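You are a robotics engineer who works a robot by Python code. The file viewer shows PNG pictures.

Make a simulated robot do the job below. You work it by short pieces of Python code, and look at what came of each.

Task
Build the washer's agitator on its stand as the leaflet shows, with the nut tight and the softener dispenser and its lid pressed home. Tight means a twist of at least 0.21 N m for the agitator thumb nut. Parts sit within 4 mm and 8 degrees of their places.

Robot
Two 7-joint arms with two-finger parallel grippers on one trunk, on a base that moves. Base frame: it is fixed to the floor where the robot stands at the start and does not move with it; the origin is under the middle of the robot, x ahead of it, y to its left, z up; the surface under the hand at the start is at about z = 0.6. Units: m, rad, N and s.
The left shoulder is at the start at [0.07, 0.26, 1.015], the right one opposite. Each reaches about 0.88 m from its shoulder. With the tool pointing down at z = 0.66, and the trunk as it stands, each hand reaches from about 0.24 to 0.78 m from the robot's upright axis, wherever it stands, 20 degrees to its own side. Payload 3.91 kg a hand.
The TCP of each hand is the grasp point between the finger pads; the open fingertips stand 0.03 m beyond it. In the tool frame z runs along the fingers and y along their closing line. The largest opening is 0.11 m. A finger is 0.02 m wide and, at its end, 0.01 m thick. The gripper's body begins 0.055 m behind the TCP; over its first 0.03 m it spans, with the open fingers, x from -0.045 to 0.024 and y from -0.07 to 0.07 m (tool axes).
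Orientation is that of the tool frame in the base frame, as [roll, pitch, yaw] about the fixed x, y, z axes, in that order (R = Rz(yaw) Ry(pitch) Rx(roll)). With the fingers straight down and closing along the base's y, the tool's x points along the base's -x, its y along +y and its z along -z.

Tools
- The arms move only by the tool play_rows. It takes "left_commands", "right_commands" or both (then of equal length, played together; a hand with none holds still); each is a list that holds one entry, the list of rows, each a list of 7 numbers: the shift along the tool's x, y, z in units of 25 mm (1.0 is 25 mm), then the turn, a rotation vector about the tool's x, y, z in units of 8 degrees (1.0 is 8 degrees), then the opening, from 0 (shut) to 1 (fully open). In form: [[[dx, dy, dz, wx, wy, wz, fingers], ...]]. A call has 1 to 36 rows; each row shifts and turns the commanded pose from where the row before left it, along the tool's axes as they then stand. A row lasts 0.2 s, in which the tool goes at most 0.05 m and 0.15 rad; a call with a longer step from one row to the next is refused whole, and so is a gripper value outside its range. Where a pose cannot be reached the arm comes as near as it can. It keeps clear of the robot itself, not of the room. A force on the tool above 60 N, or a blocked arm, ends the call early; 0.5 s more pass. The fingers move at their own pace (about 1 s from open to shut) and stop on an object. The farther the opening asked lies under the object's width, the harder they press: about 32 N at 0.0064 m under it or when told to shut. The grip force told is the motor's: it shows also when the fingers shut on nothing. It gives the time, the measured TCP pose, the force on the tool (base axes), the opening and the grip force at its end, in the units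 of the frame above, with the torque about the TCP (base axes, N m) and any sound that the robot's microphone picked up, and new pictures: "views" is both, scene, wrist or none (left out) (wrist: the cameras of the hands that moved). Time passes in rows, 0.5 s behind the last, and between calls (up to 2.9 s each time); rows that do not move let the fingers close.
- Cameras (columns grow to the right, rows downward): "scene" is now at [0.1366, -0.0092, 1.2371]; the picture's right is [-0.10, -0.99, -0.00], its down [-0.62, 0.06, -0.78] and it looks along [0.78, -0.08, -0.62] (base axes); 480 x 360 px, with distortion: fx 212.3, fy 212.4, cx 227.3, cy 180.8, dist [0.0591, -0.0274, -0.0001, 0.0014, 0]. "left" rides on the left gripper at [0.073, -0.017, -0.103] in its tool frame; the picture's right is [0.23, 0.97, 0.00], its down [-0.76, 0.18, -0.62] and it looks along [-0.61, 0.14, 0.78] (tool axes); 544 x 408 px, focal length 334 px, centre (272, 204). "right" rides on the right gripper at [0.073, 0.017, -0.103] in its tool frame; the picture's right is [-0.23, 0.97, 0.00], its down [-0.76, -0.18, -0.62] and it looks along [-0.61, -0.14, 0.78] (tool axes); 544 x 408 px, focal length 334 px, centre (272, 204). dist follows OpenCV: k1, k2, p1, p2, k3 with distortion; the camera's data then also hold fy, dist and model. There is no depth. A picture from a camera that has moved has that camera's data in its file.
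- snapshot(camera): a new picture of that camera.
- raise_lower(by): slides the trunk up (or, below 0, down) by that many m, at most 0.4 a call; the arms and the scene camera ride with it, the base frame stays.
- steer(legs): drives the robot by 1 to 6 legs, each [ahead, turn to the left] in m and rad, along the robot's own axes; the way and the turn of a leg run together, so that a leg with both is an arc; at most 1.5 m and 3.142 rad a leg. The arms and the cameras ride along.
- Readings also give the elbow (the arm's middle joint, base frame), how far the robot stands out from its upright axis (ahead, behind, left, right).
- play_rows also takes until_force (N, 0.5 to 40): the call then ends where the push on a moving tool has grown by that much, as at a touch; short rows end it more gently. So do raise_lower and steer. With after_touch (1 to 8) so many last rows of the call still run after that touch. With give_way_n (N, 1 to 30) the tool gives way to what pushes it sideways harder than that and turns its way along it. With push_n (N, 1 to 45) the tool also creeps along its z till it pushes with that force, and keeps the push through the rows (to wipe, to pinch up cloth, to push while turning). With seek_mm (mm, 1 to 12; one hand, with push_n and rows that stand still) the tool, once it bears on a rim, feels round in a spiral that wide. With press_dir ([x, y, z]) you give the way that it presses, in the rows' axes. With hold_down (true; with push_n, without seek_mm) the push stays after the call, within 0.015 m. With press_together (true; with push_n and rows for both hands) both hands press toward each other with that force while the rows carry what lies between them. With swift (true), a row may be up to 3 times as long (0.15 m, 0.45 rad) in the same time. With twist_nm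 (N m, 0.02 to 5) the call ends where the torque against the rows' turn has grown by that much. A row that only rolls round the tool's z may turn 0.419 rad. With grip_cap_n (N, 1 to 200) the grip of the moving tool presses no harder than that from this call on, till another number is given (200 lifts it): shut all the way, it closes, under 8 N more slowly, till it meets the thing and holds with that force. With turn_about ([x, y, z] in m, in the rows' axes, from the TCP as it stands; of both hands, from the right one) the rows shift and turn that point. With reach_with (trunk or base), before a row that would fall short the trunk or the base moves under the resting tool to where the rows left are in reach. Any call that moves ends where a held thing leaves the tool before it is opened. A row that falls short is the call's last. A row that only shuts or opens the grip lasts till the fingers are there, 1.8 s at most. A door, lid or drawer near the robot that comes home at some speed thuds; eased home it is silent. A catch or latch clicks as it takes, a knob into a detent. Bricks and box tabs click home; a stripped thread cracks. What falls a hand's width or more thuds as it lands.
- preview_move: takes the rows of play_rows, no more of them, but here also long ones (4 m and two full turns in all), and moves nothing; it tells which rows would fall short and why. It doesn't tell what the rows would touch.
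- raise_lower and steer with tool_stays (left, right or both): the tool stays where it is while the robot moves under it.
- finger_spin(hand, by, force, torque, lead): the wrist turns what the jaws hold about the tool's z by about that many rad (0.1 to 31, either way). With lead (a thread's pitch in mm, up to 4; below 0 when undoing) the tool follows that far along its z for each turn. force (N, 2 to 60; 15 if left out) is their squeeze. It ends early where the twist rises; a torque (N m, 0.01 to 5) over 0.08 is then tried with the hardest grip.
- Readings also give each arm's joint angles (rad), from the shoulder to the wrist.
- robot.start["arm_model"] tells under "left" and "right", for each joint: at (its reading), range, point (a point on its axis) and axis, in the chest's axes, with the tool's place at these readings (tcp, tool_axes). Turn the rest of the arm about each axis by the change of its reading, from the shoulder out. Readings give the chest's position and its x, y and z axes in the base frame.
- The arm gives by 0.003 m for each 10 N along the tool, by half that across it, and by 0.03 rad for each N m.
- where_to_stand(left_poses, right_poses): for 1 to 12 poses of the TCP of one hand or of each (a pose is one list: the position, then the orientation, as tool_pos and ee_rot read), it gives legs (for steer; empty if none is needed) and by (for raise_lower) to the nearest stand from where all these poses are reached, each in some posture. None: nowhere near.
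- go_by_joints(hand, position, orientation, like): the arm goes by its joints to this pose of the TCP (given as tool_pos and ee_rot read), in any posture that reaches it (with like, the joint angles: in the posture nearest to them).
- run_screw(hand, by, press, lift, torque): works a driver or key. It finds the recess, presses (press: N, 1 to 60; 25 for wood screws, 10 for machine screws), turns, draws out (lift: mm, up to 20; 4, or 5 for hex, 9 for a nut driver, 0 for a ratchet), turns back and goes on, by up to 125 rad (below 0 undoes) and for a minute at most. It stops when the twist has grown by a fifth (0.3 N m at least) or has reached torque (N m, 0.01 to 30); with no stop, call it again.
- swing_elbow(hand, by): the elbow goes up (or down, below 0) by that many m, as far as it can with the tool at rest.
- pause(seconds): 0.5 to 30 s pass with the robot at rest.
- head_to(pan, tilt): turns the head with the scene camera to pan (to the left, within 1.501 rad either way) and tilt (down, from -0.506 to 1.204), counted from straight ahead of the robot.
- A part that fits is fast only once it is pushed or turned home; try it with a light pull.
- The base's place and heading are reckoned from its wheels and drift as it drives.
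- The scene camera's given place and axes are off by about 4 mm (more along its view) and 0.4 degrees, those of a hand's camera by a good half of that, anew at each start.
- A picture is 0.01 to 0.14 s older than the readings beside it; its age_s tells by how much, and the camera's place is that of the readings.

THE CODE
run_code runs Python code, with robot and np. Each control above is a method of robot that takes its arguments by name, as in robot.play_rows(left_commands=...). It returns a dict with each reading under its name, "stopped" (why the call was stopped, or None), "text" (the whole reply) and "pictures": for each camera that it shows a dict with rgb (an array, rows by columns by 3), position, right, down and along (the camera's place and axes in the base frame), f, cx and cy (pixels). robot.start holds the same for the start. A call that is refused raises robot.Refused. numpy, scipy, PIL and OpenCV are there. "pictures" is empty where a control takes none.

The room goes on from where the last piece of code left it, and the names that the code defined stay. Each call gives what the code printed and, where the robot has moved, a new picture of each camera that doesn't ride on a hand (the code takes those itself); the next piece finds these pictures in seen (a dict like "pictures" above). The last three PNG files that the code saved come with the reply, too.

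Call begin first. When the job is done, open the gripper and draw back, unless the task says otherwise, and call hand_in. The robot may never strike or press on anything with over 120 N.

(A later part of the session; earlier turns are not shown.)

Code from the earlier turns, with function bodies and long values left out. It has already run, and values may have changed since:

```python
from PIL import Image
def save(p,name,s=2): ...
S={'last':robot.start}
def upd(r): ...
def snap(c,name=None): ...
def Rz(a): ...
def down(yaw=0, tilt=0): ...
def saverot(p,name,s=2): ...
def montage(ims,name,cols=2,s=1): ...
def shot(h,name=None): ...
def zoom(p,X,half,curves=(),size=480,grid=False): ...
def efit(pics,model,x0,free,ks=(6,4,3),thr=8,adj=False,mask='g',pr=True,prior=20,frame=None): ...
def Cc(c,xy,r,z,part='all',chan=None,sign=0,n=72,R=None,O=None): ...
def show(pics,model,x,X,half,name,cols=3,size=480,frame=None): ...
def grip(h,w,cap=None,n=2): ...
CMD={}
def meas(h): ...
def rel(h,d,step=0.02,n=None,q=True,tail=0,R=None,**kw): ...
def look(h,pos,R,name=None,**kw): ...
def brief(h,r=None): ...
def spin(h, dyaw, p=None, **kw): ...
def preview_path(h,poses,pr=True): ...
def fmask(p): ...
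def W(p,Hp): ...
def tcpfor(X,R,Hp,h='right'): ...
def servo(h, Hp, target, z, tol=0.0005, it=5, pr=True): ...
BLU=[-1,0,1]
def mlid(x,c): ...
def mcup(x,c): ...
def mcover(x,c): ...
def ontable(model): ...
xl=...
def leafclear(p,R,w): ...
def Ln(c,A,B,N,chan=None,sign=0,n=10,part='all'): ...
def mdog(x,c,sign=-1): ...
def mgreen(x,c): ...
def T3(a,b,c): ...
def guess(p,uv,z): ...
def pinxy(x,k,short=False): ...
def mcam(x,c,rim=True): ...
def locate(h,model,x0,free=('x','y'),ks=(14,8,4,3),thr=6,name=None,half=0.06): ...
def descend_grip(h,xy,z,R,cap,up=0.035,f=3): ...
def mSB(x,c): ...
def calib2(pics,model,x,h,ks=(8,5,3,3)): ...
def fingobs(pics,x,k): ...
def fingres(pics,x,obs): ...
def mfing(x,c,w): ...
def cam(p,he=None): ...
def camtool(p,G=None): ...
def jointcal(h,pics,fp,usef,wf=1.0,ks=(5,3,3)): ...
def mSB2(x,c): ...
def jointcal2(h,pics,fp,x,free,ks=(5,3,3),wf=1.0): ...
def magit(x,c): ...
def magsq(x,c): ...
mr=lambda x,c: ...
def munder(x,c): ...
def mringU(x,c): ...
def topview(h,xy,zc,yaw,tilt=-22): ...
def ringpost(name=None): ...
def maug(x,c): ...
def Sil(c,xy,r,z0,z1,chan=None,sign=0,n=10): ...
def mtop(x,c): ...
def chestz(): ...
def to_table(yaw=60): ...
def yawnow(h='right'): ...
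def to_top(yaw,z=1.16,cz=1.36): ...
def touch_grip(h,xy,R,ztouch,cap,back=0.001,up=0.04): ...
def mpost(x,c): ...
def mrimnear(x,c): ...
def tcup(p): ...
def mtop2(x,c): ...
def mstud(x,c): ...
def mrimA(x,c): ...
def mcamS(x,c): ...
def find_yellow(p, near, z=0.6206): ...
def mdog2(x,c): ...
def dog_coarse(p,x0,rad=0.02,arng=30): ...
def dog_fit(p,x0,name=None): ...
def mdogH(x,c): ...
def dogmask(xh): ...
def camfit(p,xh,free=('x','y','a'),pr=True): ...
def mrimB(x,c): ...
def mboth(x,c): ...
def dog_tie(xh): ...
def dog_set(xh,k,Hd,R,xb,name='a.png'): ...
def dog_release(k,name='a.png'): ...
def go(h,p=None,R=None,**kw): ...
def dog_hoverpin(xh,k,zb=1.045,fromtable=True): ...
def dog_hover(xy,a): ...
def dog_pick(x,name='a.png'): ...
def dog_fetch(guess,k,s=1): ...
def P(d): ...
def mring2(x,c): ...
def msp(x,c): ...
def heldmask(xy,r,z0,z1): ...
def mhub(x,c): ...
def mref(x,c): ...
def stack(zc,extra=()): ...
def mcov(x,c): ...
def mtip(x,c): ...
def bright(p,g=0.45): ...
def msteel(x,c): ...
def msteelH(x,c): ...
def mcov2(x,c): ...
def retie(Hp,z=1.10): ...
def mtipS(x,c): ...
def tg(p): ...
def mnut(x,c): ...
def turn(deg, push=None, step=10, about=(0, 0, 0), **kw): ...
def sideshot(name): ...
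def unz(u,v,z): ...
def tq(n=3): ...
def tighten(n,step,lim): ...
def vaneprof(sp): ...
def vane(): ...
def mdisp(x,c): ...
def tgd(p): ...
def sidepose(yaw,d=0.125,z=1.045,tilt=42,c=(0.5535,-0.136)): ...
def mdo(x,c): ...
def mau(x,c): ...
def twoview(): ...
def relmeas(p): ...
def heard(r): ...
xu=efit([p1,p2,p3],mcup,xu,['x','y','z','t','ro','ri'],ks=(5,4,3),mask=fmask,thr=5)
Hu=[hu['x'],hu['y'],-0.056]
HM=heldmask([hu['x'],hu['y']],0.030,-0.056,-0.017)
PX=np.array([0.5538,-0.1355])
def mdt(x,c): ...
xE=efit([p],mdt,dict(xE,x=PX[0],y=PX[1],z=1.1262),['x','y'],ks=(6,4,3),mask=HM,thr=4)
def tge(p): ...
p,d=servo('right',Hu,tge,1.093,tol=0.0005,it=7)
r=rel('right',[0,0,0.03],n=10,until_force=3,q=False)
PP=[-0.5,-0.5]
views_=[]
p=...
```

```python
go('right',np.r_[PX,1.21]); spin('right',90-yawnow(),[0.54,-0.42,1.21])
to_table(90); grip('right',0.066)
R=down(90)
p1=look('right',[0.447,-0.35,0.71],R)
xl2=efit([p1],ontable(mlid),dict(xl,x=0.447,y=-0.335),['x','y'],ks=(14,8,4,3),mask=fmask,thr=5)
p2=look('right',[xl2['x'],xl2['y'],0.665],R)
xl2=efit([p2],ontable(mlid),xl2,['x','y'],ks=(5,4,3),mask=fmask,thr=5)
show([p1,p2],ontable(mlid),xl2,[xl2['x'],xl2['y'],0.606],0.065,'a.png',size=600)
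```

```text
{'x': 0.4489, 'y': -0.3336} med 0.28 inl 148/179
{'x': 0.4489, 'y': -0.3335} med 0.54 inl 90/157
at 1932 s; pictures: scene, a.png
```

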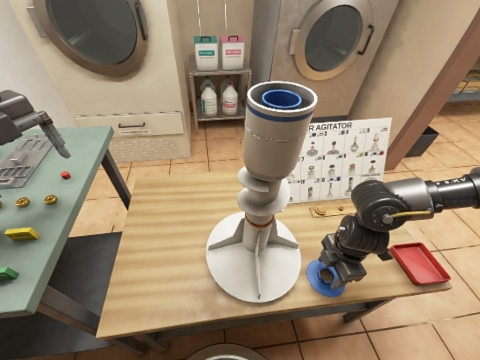

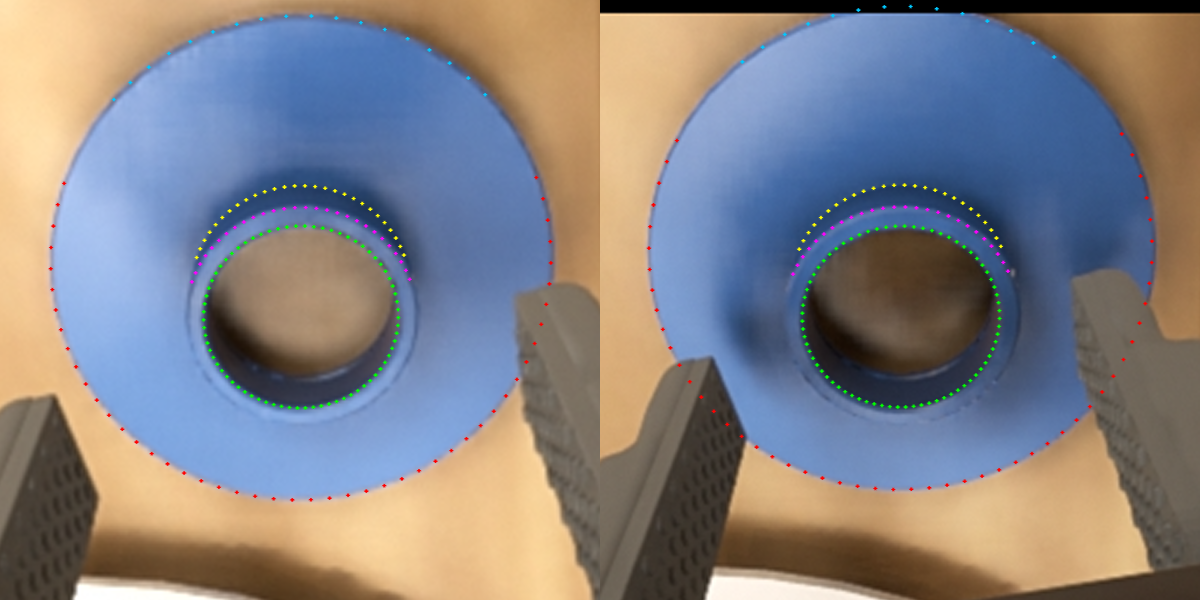

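```python
grip('right',0.060)
z0=touch_grip('right',[xl2['x'],xl2['y']+0.0003],R,0.6342,25,back=0.0005,up=0.045)
p=shot('right'); save(p,'b.png')
hl=efit([p],mlid,dict(xl2,x=0,y=0,z=0.6042-z0,t=0.004,zb=0.617-z0),['x','y','z','zb'],frame='H',mask=fmask,ks=(6,4,3),thr=5)
show([p],mlid,hl,[0,0,-0.03],0.065,'a.png',size=700,frame='H'); print(z0,0.6042-z0)
```

```text
right p [ 0.4496 -0.3331  0.6372] z [ 0.003  0.001 -1.   ] yaw 89.8 F [0.2, 1.0, 0.5] T [-0.02, 0.0, -0.03] w 0.0599 0.0 | stop: stopped in row 10 (right hand): the force on the tool changed by as much as was asked; the commanded pose now lies on the row's line, as far along as the tool got | 
touch z 0.6371855593684184
right p [ 0.4481 -0.3331  0.6375] z [ 0.001  0.001 -1.   ] yaw 90.3 F [0.09, -0.06, 0.21] T [0.03, -0.01, 0.01] w 0.0466 24.3 | stop:  | 
{'x': -0.0017, 'y': -0.0002, 'z': -0.0327, 'zb': -0.0195} med 0.40 inl 118/151
0.6375319158411653 -0.03333191584116535
at 1940 s; pictures: scene, b.png, a.png
```

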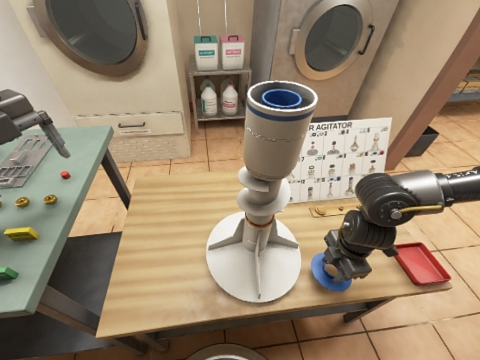

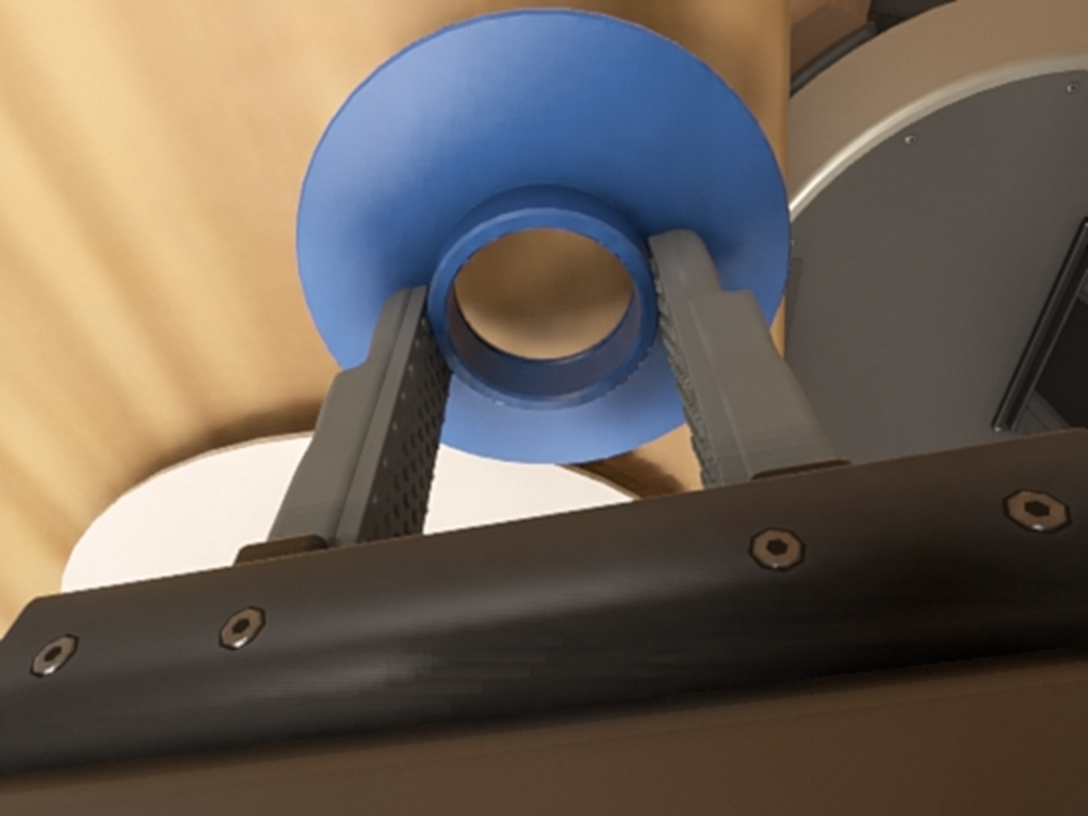

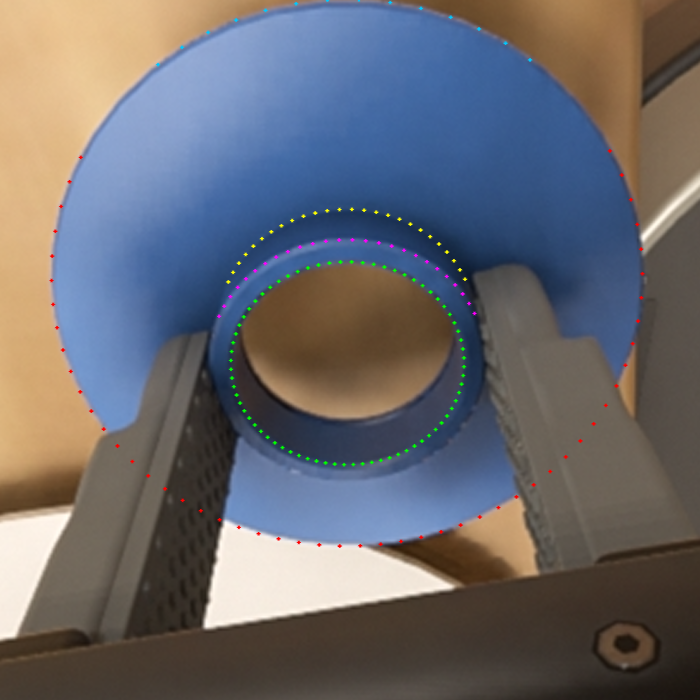

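```python
Hl=[hl['x'],hl['y'],-0.0372]
HM=heldmask([hl['x'],hl['y']],0.054,-0.0372,-0.0325)
PX=np.array([0.5535,-0.1343])
go('right',[0.48,-0.38,0.76],down(90))
to_top(90,z=1.21,cz=1.40)
R=down(90); go('right',tcpfor(np.r_[PX,1.138],R,Hl),R,step=0.01)
la=sidepose(-55,0.125,1.145,42,PX); lb=sidepose(-125,0.125,1.145,42,PX); lm=sidepose(-90,0.14,1.145,42,PX)
print(preview_path('left',[([0.56,0.12,1.25],down(-90,25)),lm,la,lm,lb]))
p=shot('right'); save(p,'b.png')
```

```text
19 every row is in reach
True
at 1953 s; pictures: scene, b.png
```

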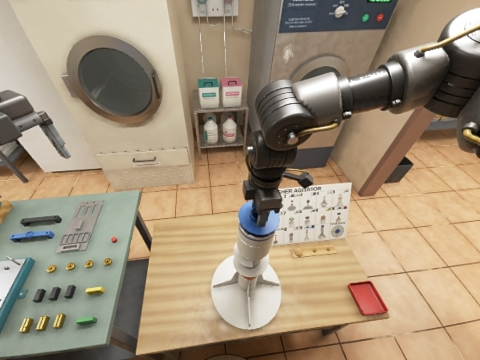

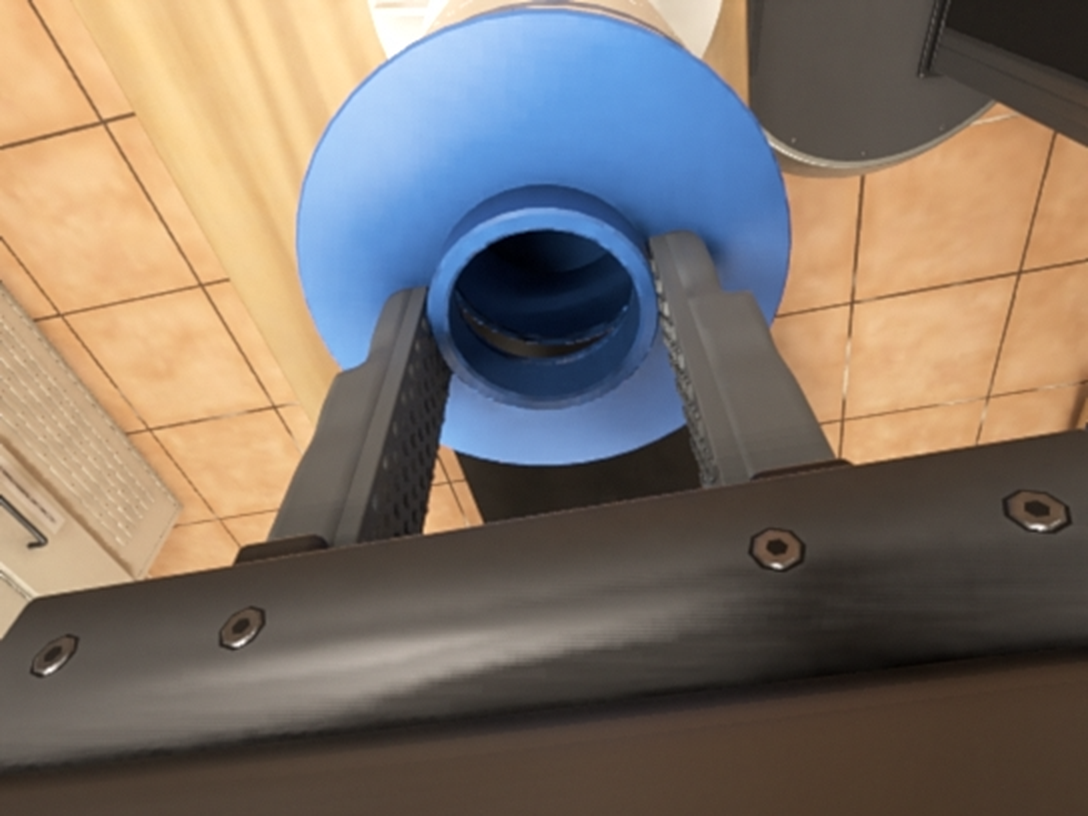

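```python
go('left',[0.56,0.12,1.25],down(-90,25)); go('left',*lm)
qa=look('left',*la); go('left',*lm); qb=look('left',*lb)
def mls(x,c):
    xy=[x['x'],x['y']]
    return [Cc(c,xy,x['r'],x['z'],'near',BLU,-1),Cc(c,xy,x['r'],x['z']+x['t'],'far',BLU,-1,n=144)]
def mds(x,c):
    xy=[x['x'],x['y']]
    return Sil(c,xy,x['r'],x['z']-0.045,x['z']-0.002,[1,1,1],0,n=20)+[Cc(c,xy,x['r'],x['z']-x['h1'],'near',BLU,0),Cc(c,xy,x['r'],x['z']-x['h2'],'near',BLU,0)]
XL=dict(x=PX[0],y=PX[1],z=1.138,t=0.004,r=0.054); XS=dict(x=PX[0],y=PX[1],z=1.1262,r=0.052,h1=0.008,h2=0.016)
montage([zoom(p,np.r_[PX,1.125],0.07,[cv[0][cv[3]] for cv in mls(XL,cam(p))+mds(XS,cam(p))],700)[::-1,::-1] for p in (qa,qb)],'a.png')
montage([zoom(p,np.r_[PX,1.125],0.07,(),700)[::-1,::-1] for p in (qa,qb)],'b.png')
```

```text
at 1964 s; pictures: scene, a.png, b.png
```

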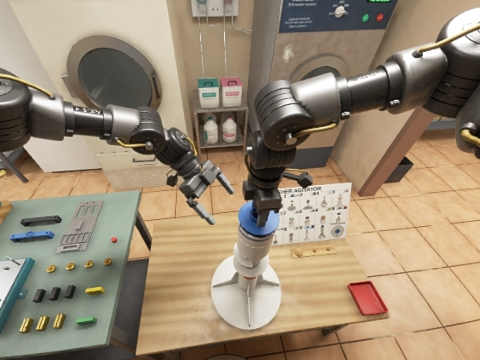

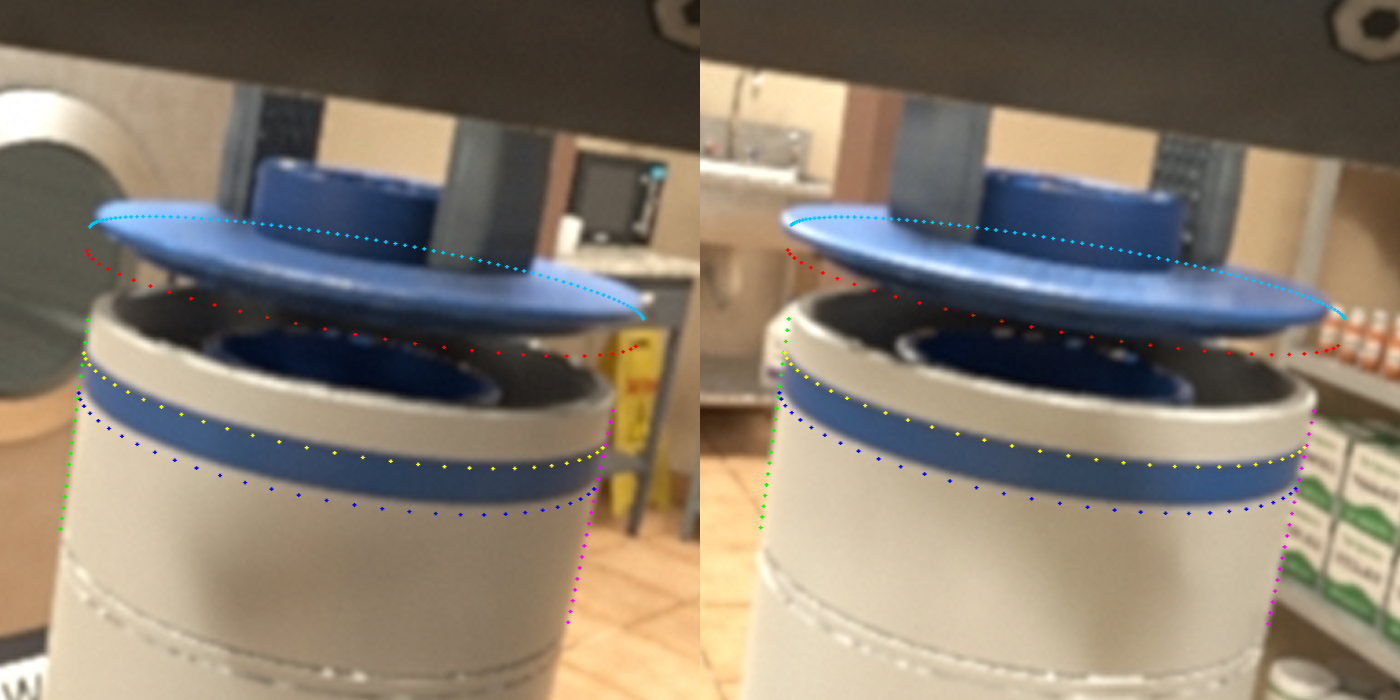

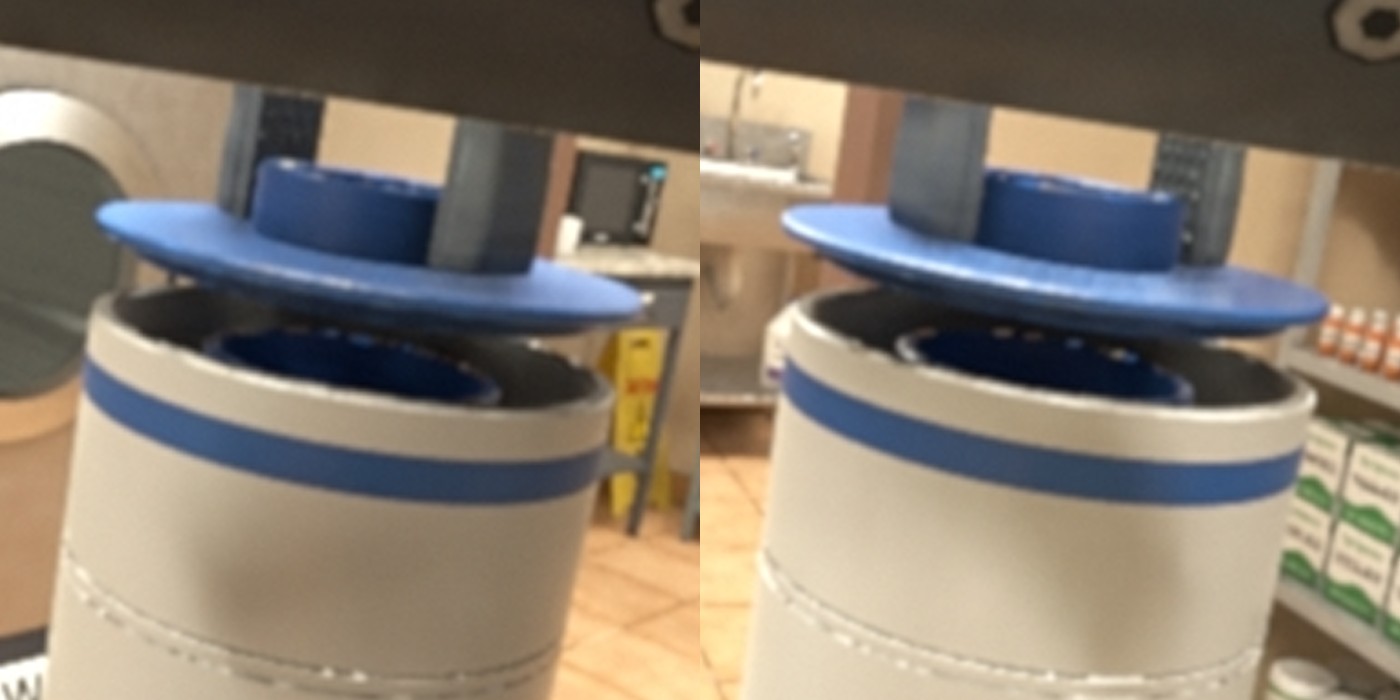

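```python
def mls(x,c):
    xy=[x['x'],x['y']]; o=list(Cc(c,xy,x['r'],x['z'],'all',BLU,-1,n=360))
    v=c['position'][:2]-np.array(xy); v/=np.linalg.norm(v); f=o[2][:,:2]@v
    o[3]=(f<0.42)&(f>-0.55)
    return [tuple(o)]
def mds(x,c):
    xy=[x['x'],x['y']]
    return Sil(c,xy,x['r'],x['z']-0.045,x['z']-0.017,[1,1,1],0,n=12)+Sil(c,xy,x['r'],x['z']-0.0135,x['z']-0.009,BLU,-1,n=6)+[Cc(c,xy,x['r'],x['z']-x['h1'],'near',BLU,0),Cc(c,xy,x['r'],x['z']-x['h2'],'near',BLU,0)]
XL=efit([qa,qb],mls,dict(x=PX[0]+0.001,y=PX[1]-0.003,z=1.1435,r=0.0535),['x','y','z','r'],ks=(4,3,2),mask=fmask,thr=4)
XS=efit([qa,qb],mds,dict(XS,h1=0.0075,h2=0.0143),['x','y','r','h1','h2'],ks=(3,2,2),mask=fmask,thr=4)
def lidrel(p,z):
    a=efit([p],mls,dict(XL,x=XS['x'],y=XS['y'],z=z),['x','y','z'],ks=(6,4,3,2),mask=fmask,thr=4,pr=False)
    b=efit([p],mds,XS,['x','y','z'],ks=(3,2),mask=fmask,thr=4,pr=False)
    p['fits']=(a,b); d=np.array([a[k]-b[k] for k in 'xy']); v=np.array([b['x'],b['y']])-cam(p)['position'][:2]; v/=np.linalg.norm(v); l=np.array([-v[1],v[0]])
    print('  rel',np.round(d*1e3,2),'lat %.2f'%(d@l*1e3),'brim over rim %.1f'%((a['z']-b['z'])*1e3),a['_n'],b['_n']); return l,d@l
def lidsolve(ps,z):
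    A,b=zip(*[lidrel(p,z) for p in ps]); d=np.linalg.solve(A,b); print('offset mm',np.round(d*1e3,2))
    montage([zoom(p,np.r_[PX,1.125],0.065,[cv[0][cv[3]] for cv in mls(p['fits'][0],cam(p))+mds(p['fits'][1],cam(p))],700)[::-1,::-1][120:560] for p in ps],'a.png')
    return d
d=lidsolve([qa,qb],XL['z']); brief('right')
```

```text
{'x': 0.5552, 'y': -0.1362, 'z': 1.1446, 'r': 0.0535} med 0.29 inl 154/189
{'x': 0.5536, 'y': -0.1345, 'r': 0.0517, 'h1': 0.0072, 'h2': 0.0145} med 0.32 inl 169/181
  rel [ 1.73 -1.92] lat 0.11 brim over rim 19.2 98 85
  rel [ 0.48 -3.94] lat 2.46 brim over rim 18.2 99 87
offset mm [ 1.72 -1.91]
right p [ 0.556  -0.1342  1.1758] z [-0.     0.004 -1.   ] yaw 89.7 F [-0.04, -0.03, -0.43] T [0.0, -0.04, 0.04] w 0.0466 23.8 | stop:  |
at 1964 s; pictures: a.png
```

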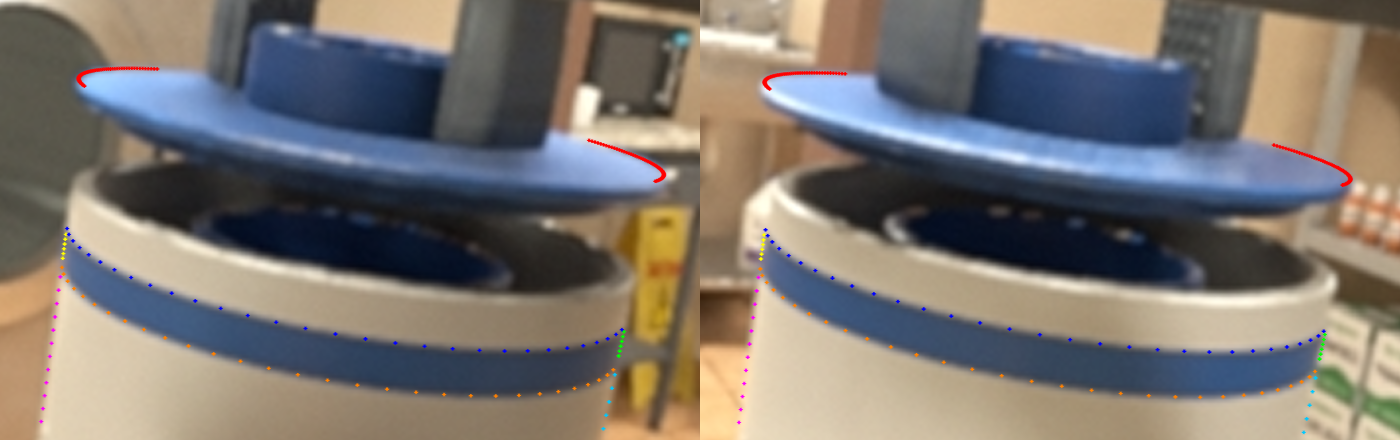

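```python
def lidviews():
    z=meas('right')[0][2]-0.0312
    upd(robot.pause(seconds=0.5)); ps=[shot('left')]
    y=np.degrees(np.arctan2(-CMD['left'][1][0,1],CMD['left'][1][1,1]))
    go('left',*lm); ps.append(look('left',*(la if y<-90 else lb)))
    return lidsolve(ps,z)
rel('right',[-0.0016,0.0021,0],n=2)
r=rel('right',[0,0,-0.009],n=6,until_force=3,q=False)
d=lidviews()
```

```text
right p [ 0.5517 -0.1317  1.1675] z [-0.001  0.004 -1.   ] yaw 89.8 F [0.9, -0.5, -1.2] T [0.02, 0.01, 0.03] w 0.0466 24.3 | stop:  | 
  rel [-1.52  0.86] lat -1.74 brim over rim 9.6 105 88
  rel [-1.5  -0.25] lat -1.33 brim over rim 10.0 104 88
offset mm [-1.9   0.24]
at 1971 s; pictures: scene, a.png
```

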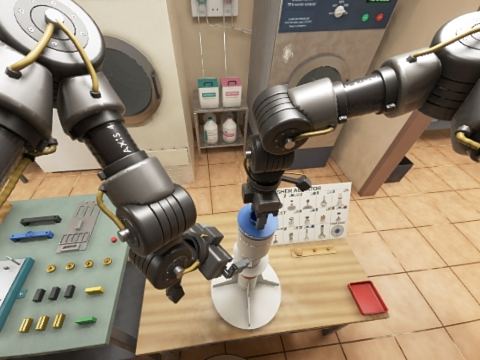

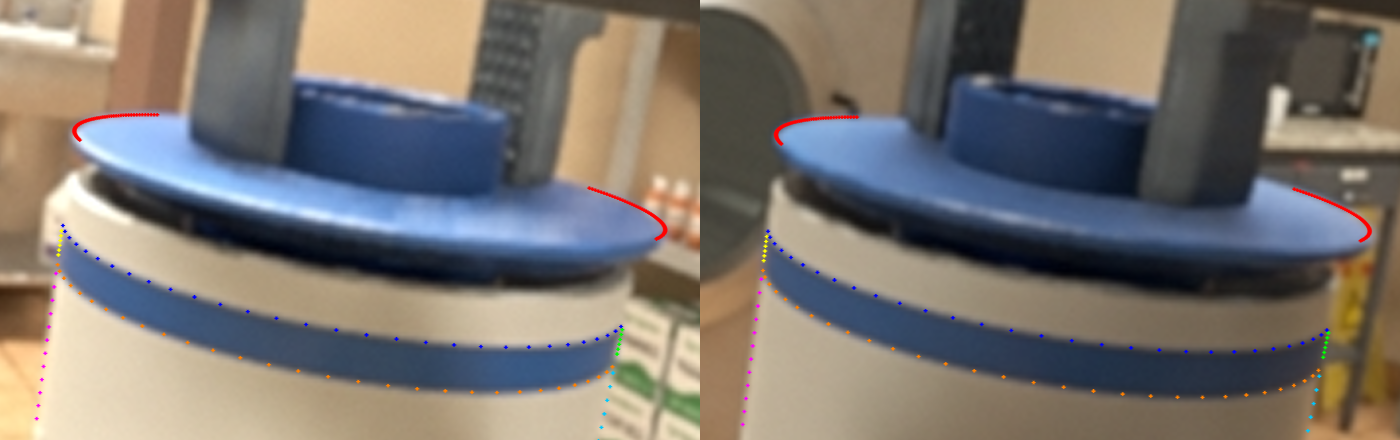

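```python
go('left',*sidepose(-90,0.125,1.145,42,PX)); upd(robot.pause(seconds=0.5))
for i in range(8):
    q=shot('left'); lidrel(q,meas('right')[0][2]-0.0312); a,b=q['fits']; d=np.array([a['x']-b['x'],a['y']-b['y']])
    if np.linalg.norm(d)<0.0006: break
    rel('right',np.r_[-0.7*d,0],n=1,tail=1)
brief('right')
```

```text
rel [-1.21  1.55] lat -1.11 brim over rim 10.0 99 83
  rel [0.41 2.84] lat 0.60 brim over rim 10.9 92 84
  rel [-0.96 -1.46] lat -1.06 brim over rim 10.5 104 82
  rel [-0.62 -1.35] lat -0.71 brim over rim 10.0 106 87
  rel [0.   1.15] lat 0.08 brim over rim 9.9 104 84
  rel [ 0.15 -0.22] lat 0.13 brim over rim 9.5 104 81
right p [ 0.5535 -0.1321  1.1674] z [-0.001  0.003 -1.   ] yaw 89.8 F [-0.1, 0.1, 0.3] T [0.01, 0.02, 0.03] w 0.0466 24.4 | stop:  |
at 1975 s; pictures: scene
```

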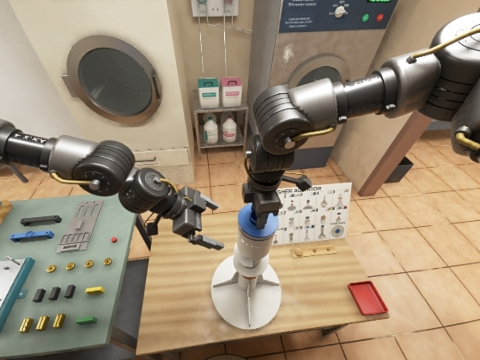

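```python
r=rel('right',[0,0,-0.011],n=11,until_force=3,q=False)
q=shot('left'); lidrel(q,meas('right')[0][2]-0.0312)
montage([zoom(q,np.r_[PX,1.125],0.065,(),900)[::-1,::-1][200:700]],'a.png',cols=1)
```

```text
right p [ 0.5539 -0.1335  1.1617] z [-0.     0.003 -1.   ] yaw 89.7 F [0.4, 0.3, 0.3] T [-0.01, -0.03, -0.04] w 0.0466 24.5 | stop: stopped in row 8 (right hand): the force on the tool changed by as much as was asked; the commanded pose now lies on the row's line, as far along as the tool got | 
  rel [0.72 0.89] lat 0.78 brim over rim 4.3 100 81
at 1978 s; pictures: scene, a.png
```

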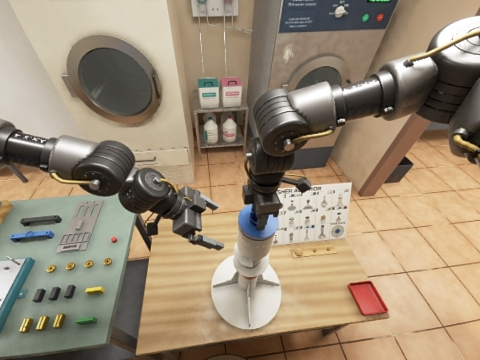

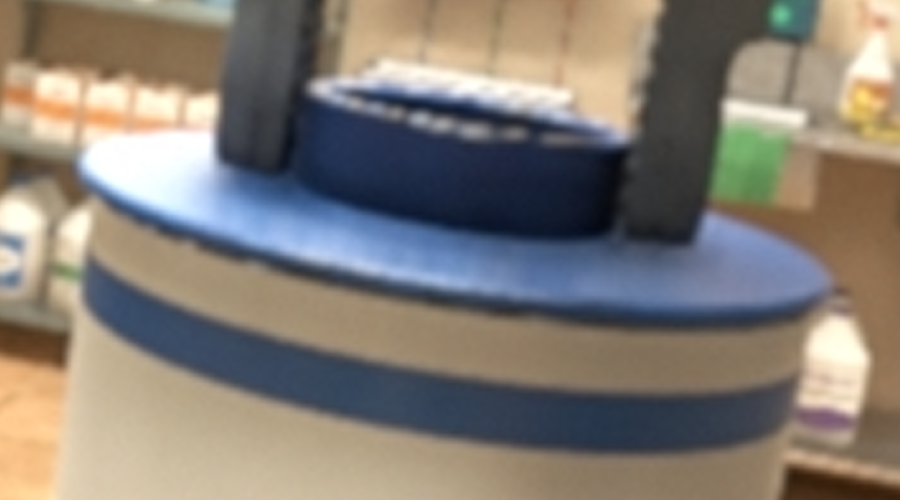

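```python
nn=0
for i in range(16):
    r=rel('right',[0,0,-0.001],n=1,tail=2); nn+=1
    F=r.get('right_mean force',r['right_ft_force']); print(i,'z %.4f'%meas('right')[0][2],F,r['right_torque'],heard(r))
    if F[2]>25 or r['stopped'] or heard(r): break
q=shot('left'); lidrel(q,meas('right')[0][2]-0.0312)
montage([zoom(q,np.r_[PX,1.125],0.065,(),900)[::-1,::-1][200:700]],'a.png',cols=1)
```

```text
0 z 1.1620 [0.04, -0.15, 1.18] [-0.08, -0.11, 0.02] []
1 z 1.1621 [-0.24, -0.24, 5.18] [-0.06, -0.05, -0.02] []
2 z 1.1611 [0.1, -0.02, 7.75] [-0.1, -0.05, -0.01] []
3 z 1.1612 [-0.04, -0.63, 10.01] [-0.13, 0.03, -0.01] []
4 z 1.1612 [0.09, -0.52, 12.42] [-0.08, 0.04, 0.01] []
5 z 1.1612 [0.09, -0.1, 12.46] [-0.08, 0.03, -0.02] []
  (off its aim by [-0.0011  0.0009  0.0072] )
6 z 1.1620 [0.06, -0.18, 14.5] [-0.03, 0.06, 0.03] ['heard: snap']
  rel [0.27 0.82] lat 0.33 brim over rim 4.3 100 84
at 1983 s; pictures: scene, a.png
```

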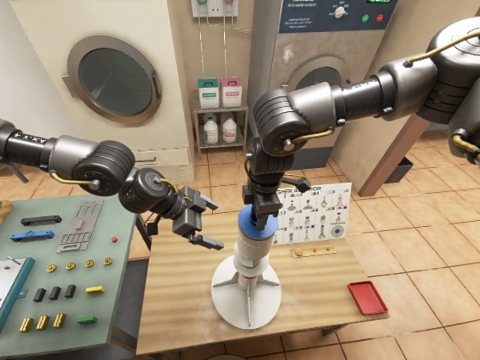

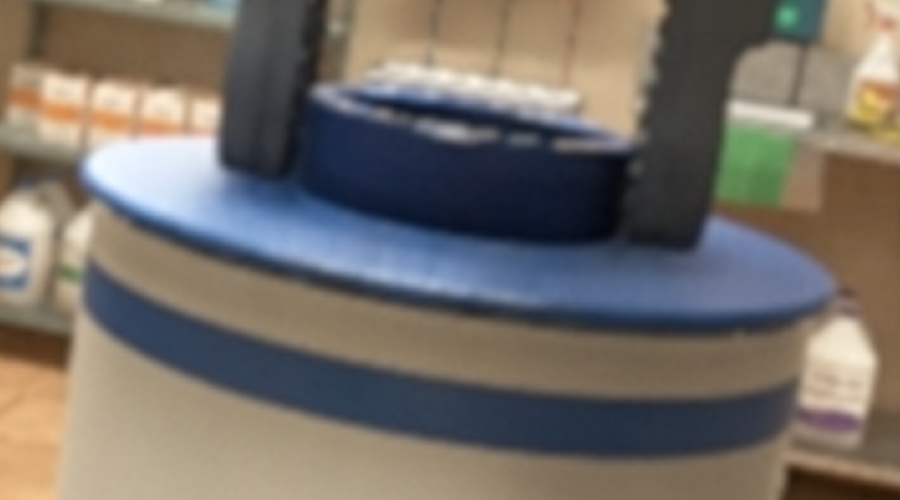

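```python
for i in range(4):
    r=rel('right',[0,0,-0.001],n=1,tail=2); nn+=1
    F=r.get('right_mean force',r['right_ft_force']); print(i,'z %.4f'%meas('right')[0][2],F,heard(r))
r=rel('right',[0,0,0.001*nn-0.001],n=6,tail=2,q=False)
for i in range(5):
    r=rel('right',[0,0,0.0008],n=1,tail=2)
    F=r.get('right_mean force',r['right_ft_force']); print('pull',i,'z %.4f'%meas('right')[0][2],F,heard(r))
    if F[2]<-4 or heard(r): break
q=shot('left'); lidrel(q,meas('right')[0][2]-0.0312)
montage([zoom(q,np.r_[PX,1.125],0.065,(),900)[::-1,::-1][200:700]],'a.png',cols=1)
```

```text
(off its aim by [-0.0009  0.0014  0.0076] )
0 z 1.1613 [0.14, -0.02, 16.28] []
  (off its aim by [-0.0006  0.0025  0.0085] )
1 z 1.1613 [-0.22, -0.33, 17.85] []
  (off its aim by [-0.0003  0.0026  0.0096] )
2 z 1.1613 [-0.35, -0.01, 21.34] []
  (off its aim by [-0.0013  0.0036  0.0105] )
3 z 1.1612 [0.08, -0.42, 24.06] []
right p [ 0.5547 -0.1327  1.1618] z [-0.002  0.007 -1.   ] yaw 89.7 F [0.0, 0.12, 0.27] T [0.1, 0.0, 0.01] w 0.0466 24.7 | stop:  | 
pull 0 z 1.1618 [-0.38, 0.35, -0.22] []
pull 1 z 1.1608 [0.04, -0.12, -4.23] []
  rel [0.11 1.4 ] lat 0.20 brim over rim 4.5 100 80
at 1988 s; pictures: scene, a.png
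```

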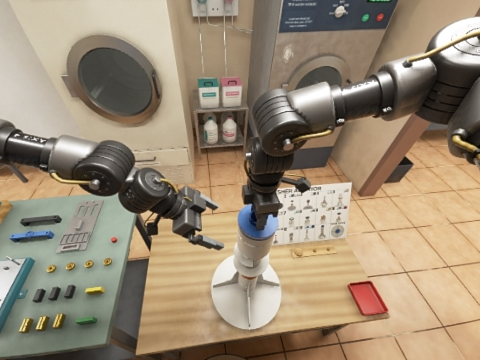

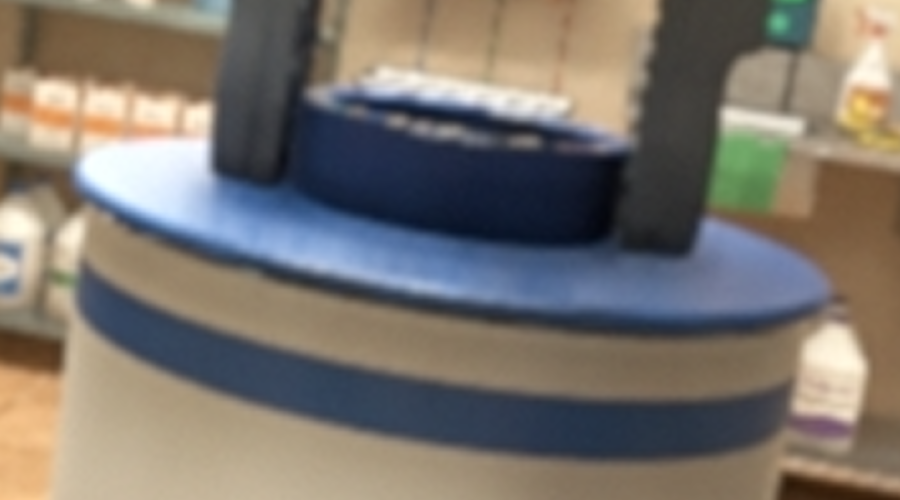

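```python
r=rel('right',[0,0,-0.002],n=2,tail=2,q=False)
grip('right',0.066,n=3); brief('right')
rel('right',[0,0,0.02],n=4); grip('right',0.11)
p=look('right',np.r_[PX+[0,-0.02],1.22],down(90)); save(p,'b.png')
go('right',[0.52,-0.42,1.24],down(90))
q1=shot('left'); lidrel(q1,1.1305)
ims=[zoom(q1,np.r_[PX,1.11],0.075,(),500)[::-1,::-1]]
go('left',*sidepose(-90,0.19,1.14,42,PX))
q2=look('left',*sidepose(-90,0.19,0.98,35,PX))
ims.append(zoom(q2,np.r_[PX,0.99],0.09,(),500)[::-1,::-1])
montage(ims,'a.png'); saverot(q2,'c.png')
```

```text
right p [ 0.5542 -0.133   1.1612] z [ 0.001  0.006 -1.   ] yaw 89.7 F [0.27, 0.44, 1.62] T [0.03, 0.01, -0.01] w 0.0466 24.4 | stop:  | 
right p [ 0.554  -0.1328  1.161 ] z [-0.     0.006 -1.   ] yaw 89.7 F [-0.05, -0.16, 2.92] T [-0.02, -0.01, -0.02] w 0.0659 0.0 | stop:  | 
  rel [-0.08  2.92] lat 0.12 brim over rim 4.7 100 82
at 2000 s; pictures: scene, b.png, a.png, c.png
```

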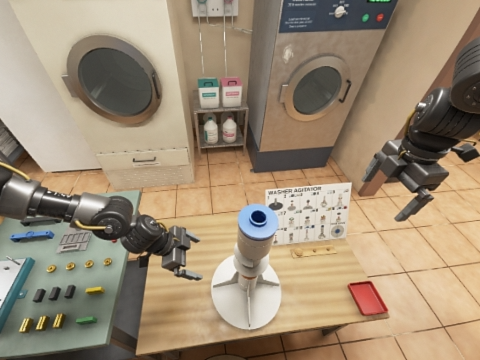

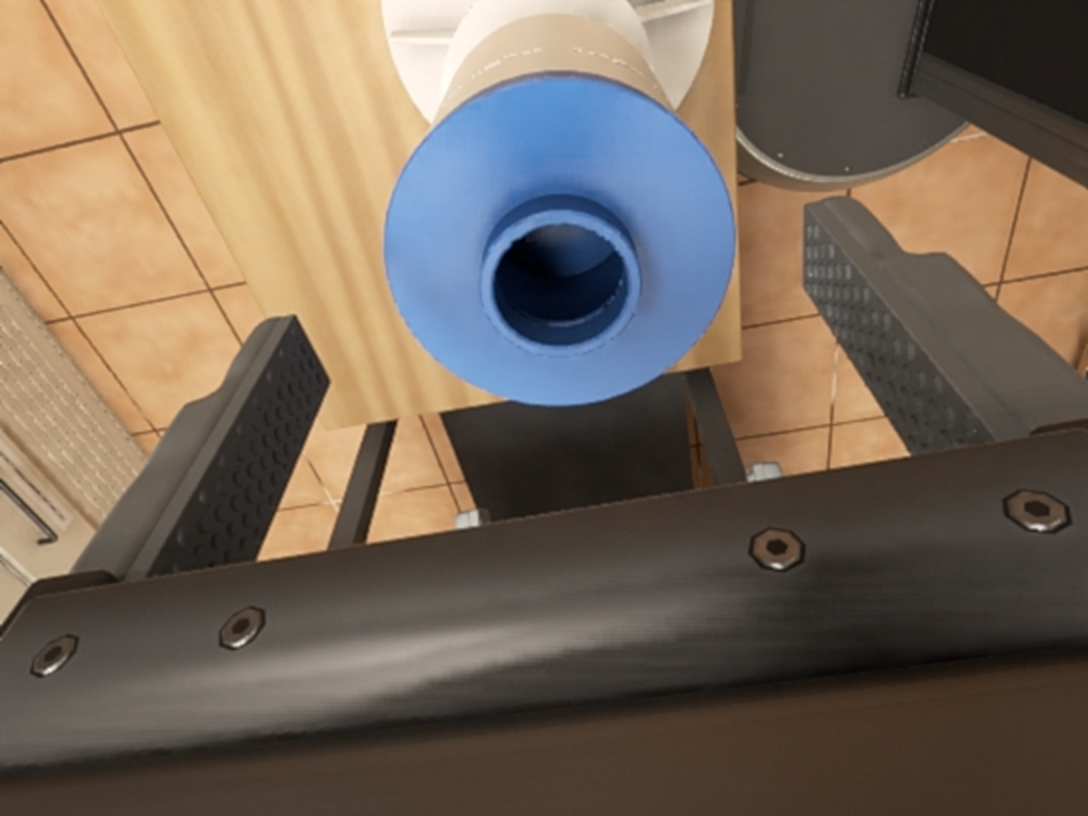

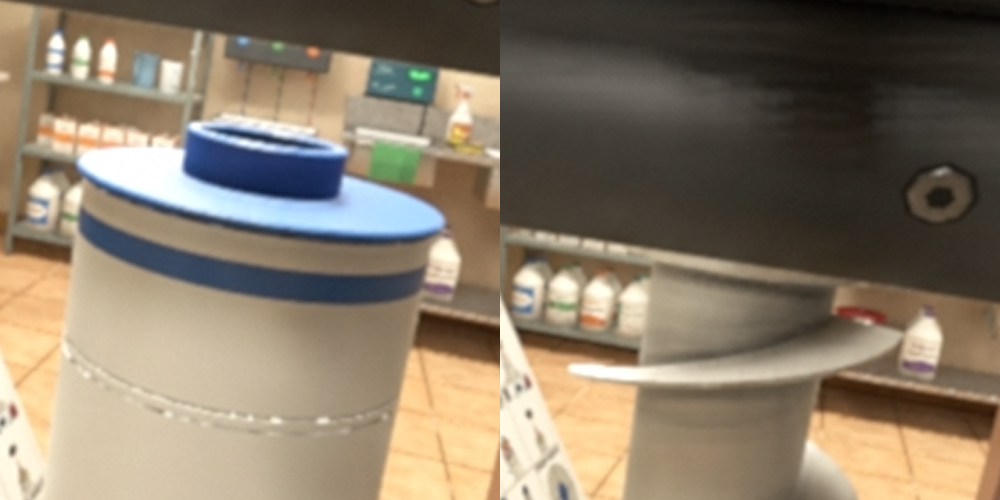

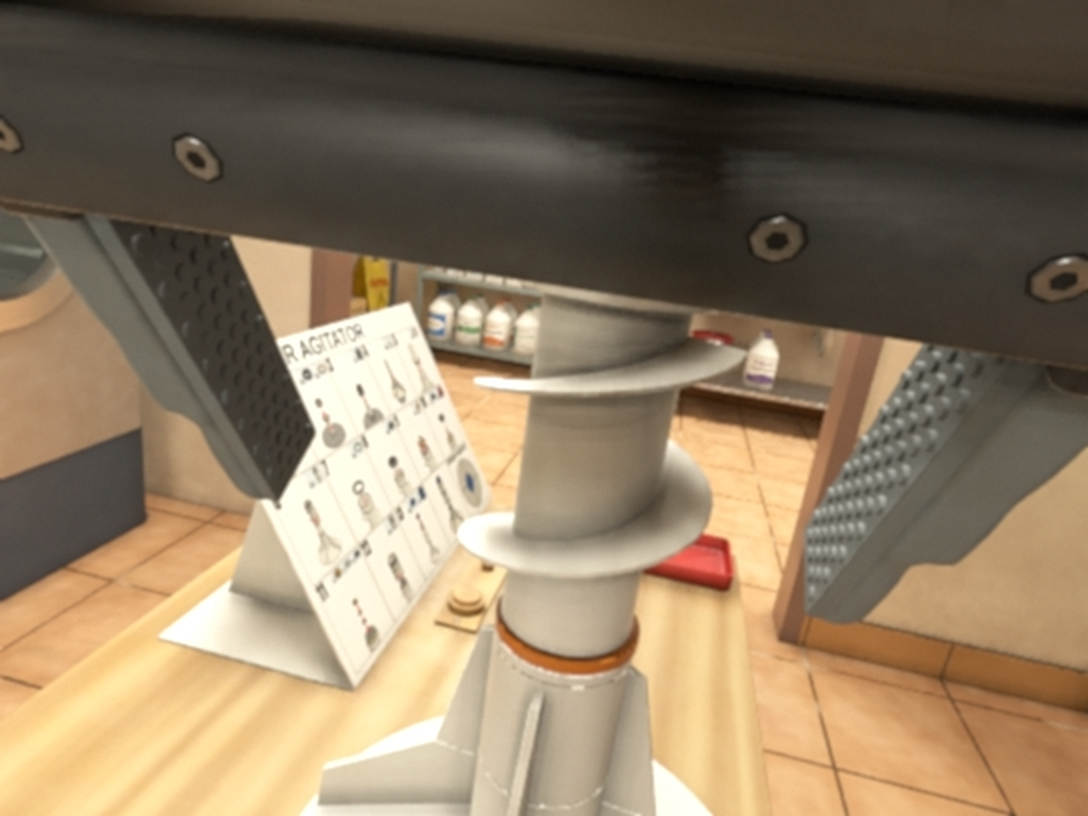

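```python
go('left',*sidepose(-90,0.19,1.14,42,PX))
q3=look('left',*sidepose(-90,0.17,1.07,40,PX))
montage([zoom(q3,np.r_[PX,1.02],0.075,(),600)[::-1,::-1]],'b.png',cols=1)
go('left',*sidepose(-90,0.17,1.145,42,PX)); go('left',*lm)
qa=look('left',*la); go('left',*lm); qb=look('left',*lb)
d=lidsolve([qa,qb],1.1305)
go('left',*sidepose(-90,0.19,1.16,42,PX))
go('left',[0.52,0.22,1.28],down(-100,10))
go('right',[0.48,-0.45,1.26],down(90))
upd(robot.pause(seconds=2)); brief('left'); brief('right')
sp=snap('scene'); Image.fromarray(sp['rgb'][160:360,120:420]).resize((1200,800),Image.LANCZOS).save('c.png')
```

```text
rel [-1.51  1.55] lat -0.19 brim over rim 4.8 108 85
  rel [0.08 0.48] lat -0.18 brim over rim 4.1 105 88
offset mm [-0.23 -0.03]
left p [0.5215 0.2196 1.2807] z [-0.032 -0.17  -0.985] yaw -100.0 F [-0.03, 0.04, 0.17] T [-0.02, 0.04, 0.02] w 0.1099 0.1 | stop:  | 
right p [ 0.4824 -0.449   1.2609] z [-0.002 -0.002 -1.   ] yaw 89.8 F [-0.01, 0.25, 0.07] T [0.03, 0.03, 0.02] w 0.1098 0.0 | stop:  |
at 2018 s; pictures: scene, b.png, a.png, c.png
```

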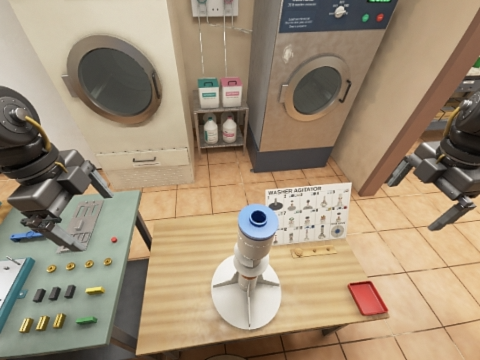

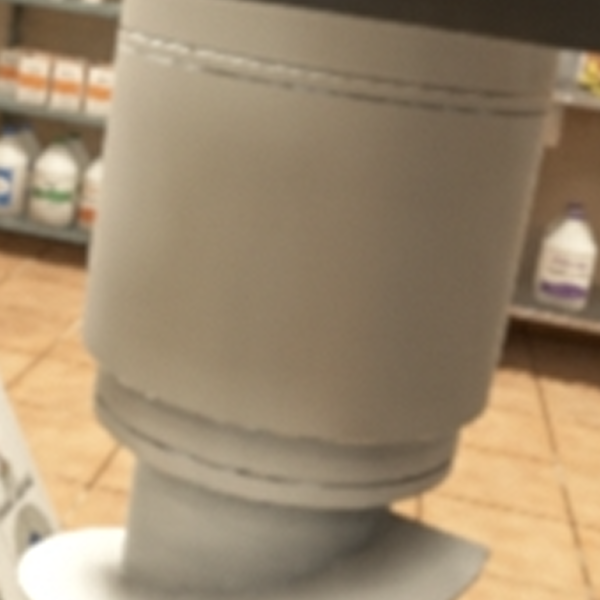

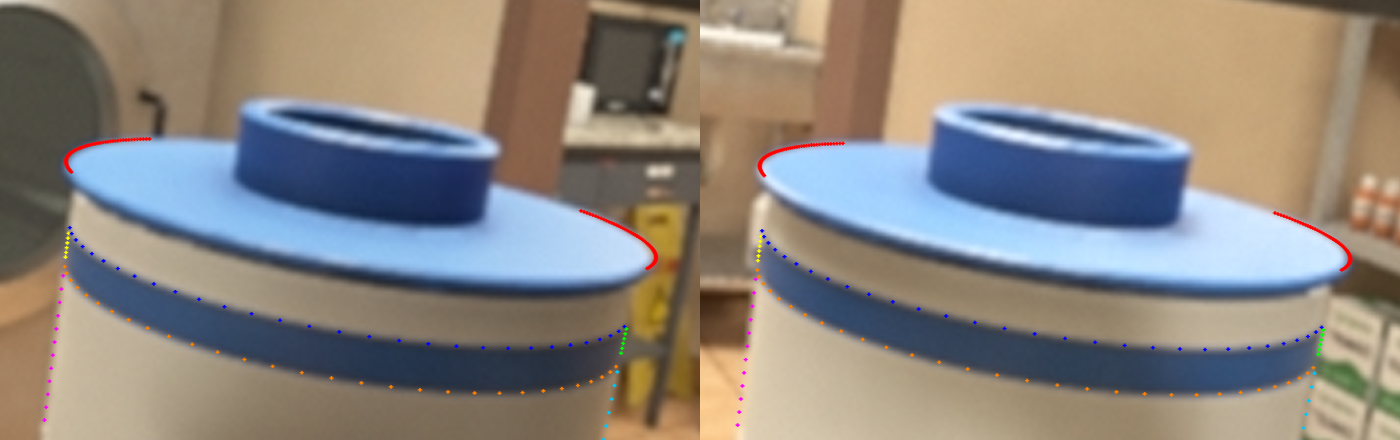

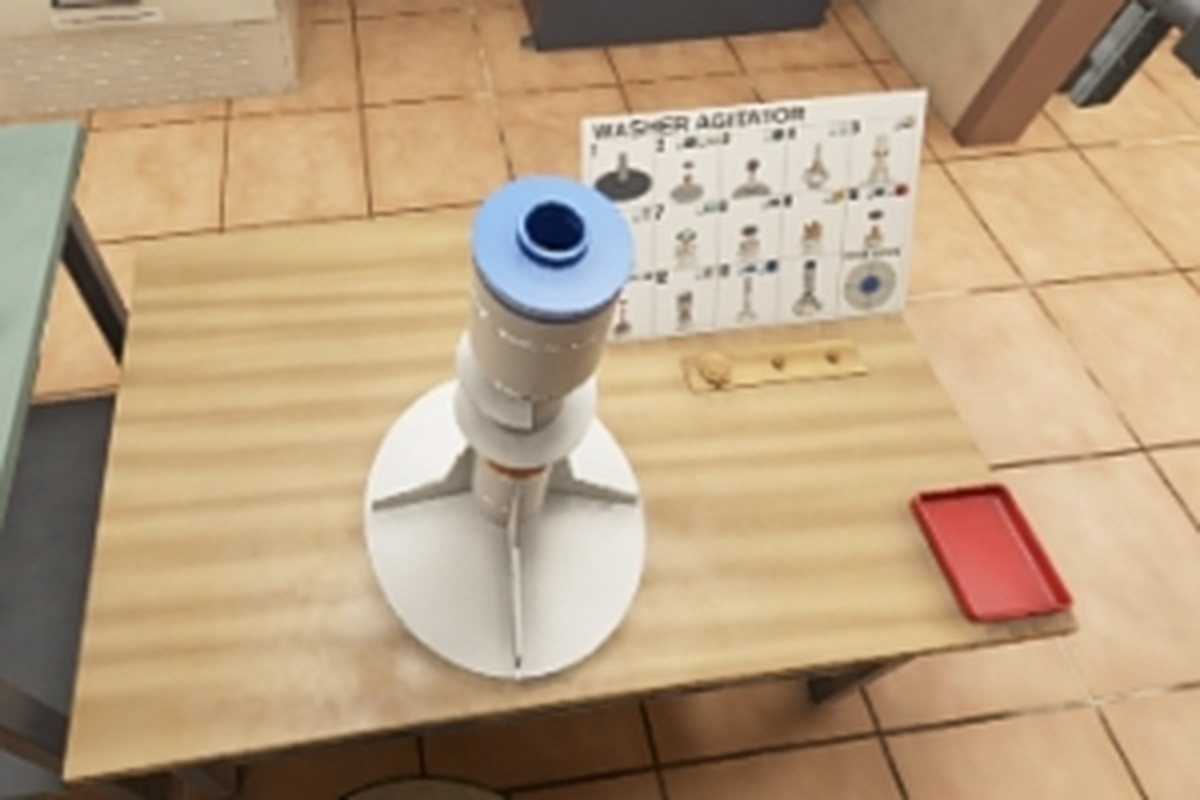

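Request:
hand_in()

```text
Handed in.
```

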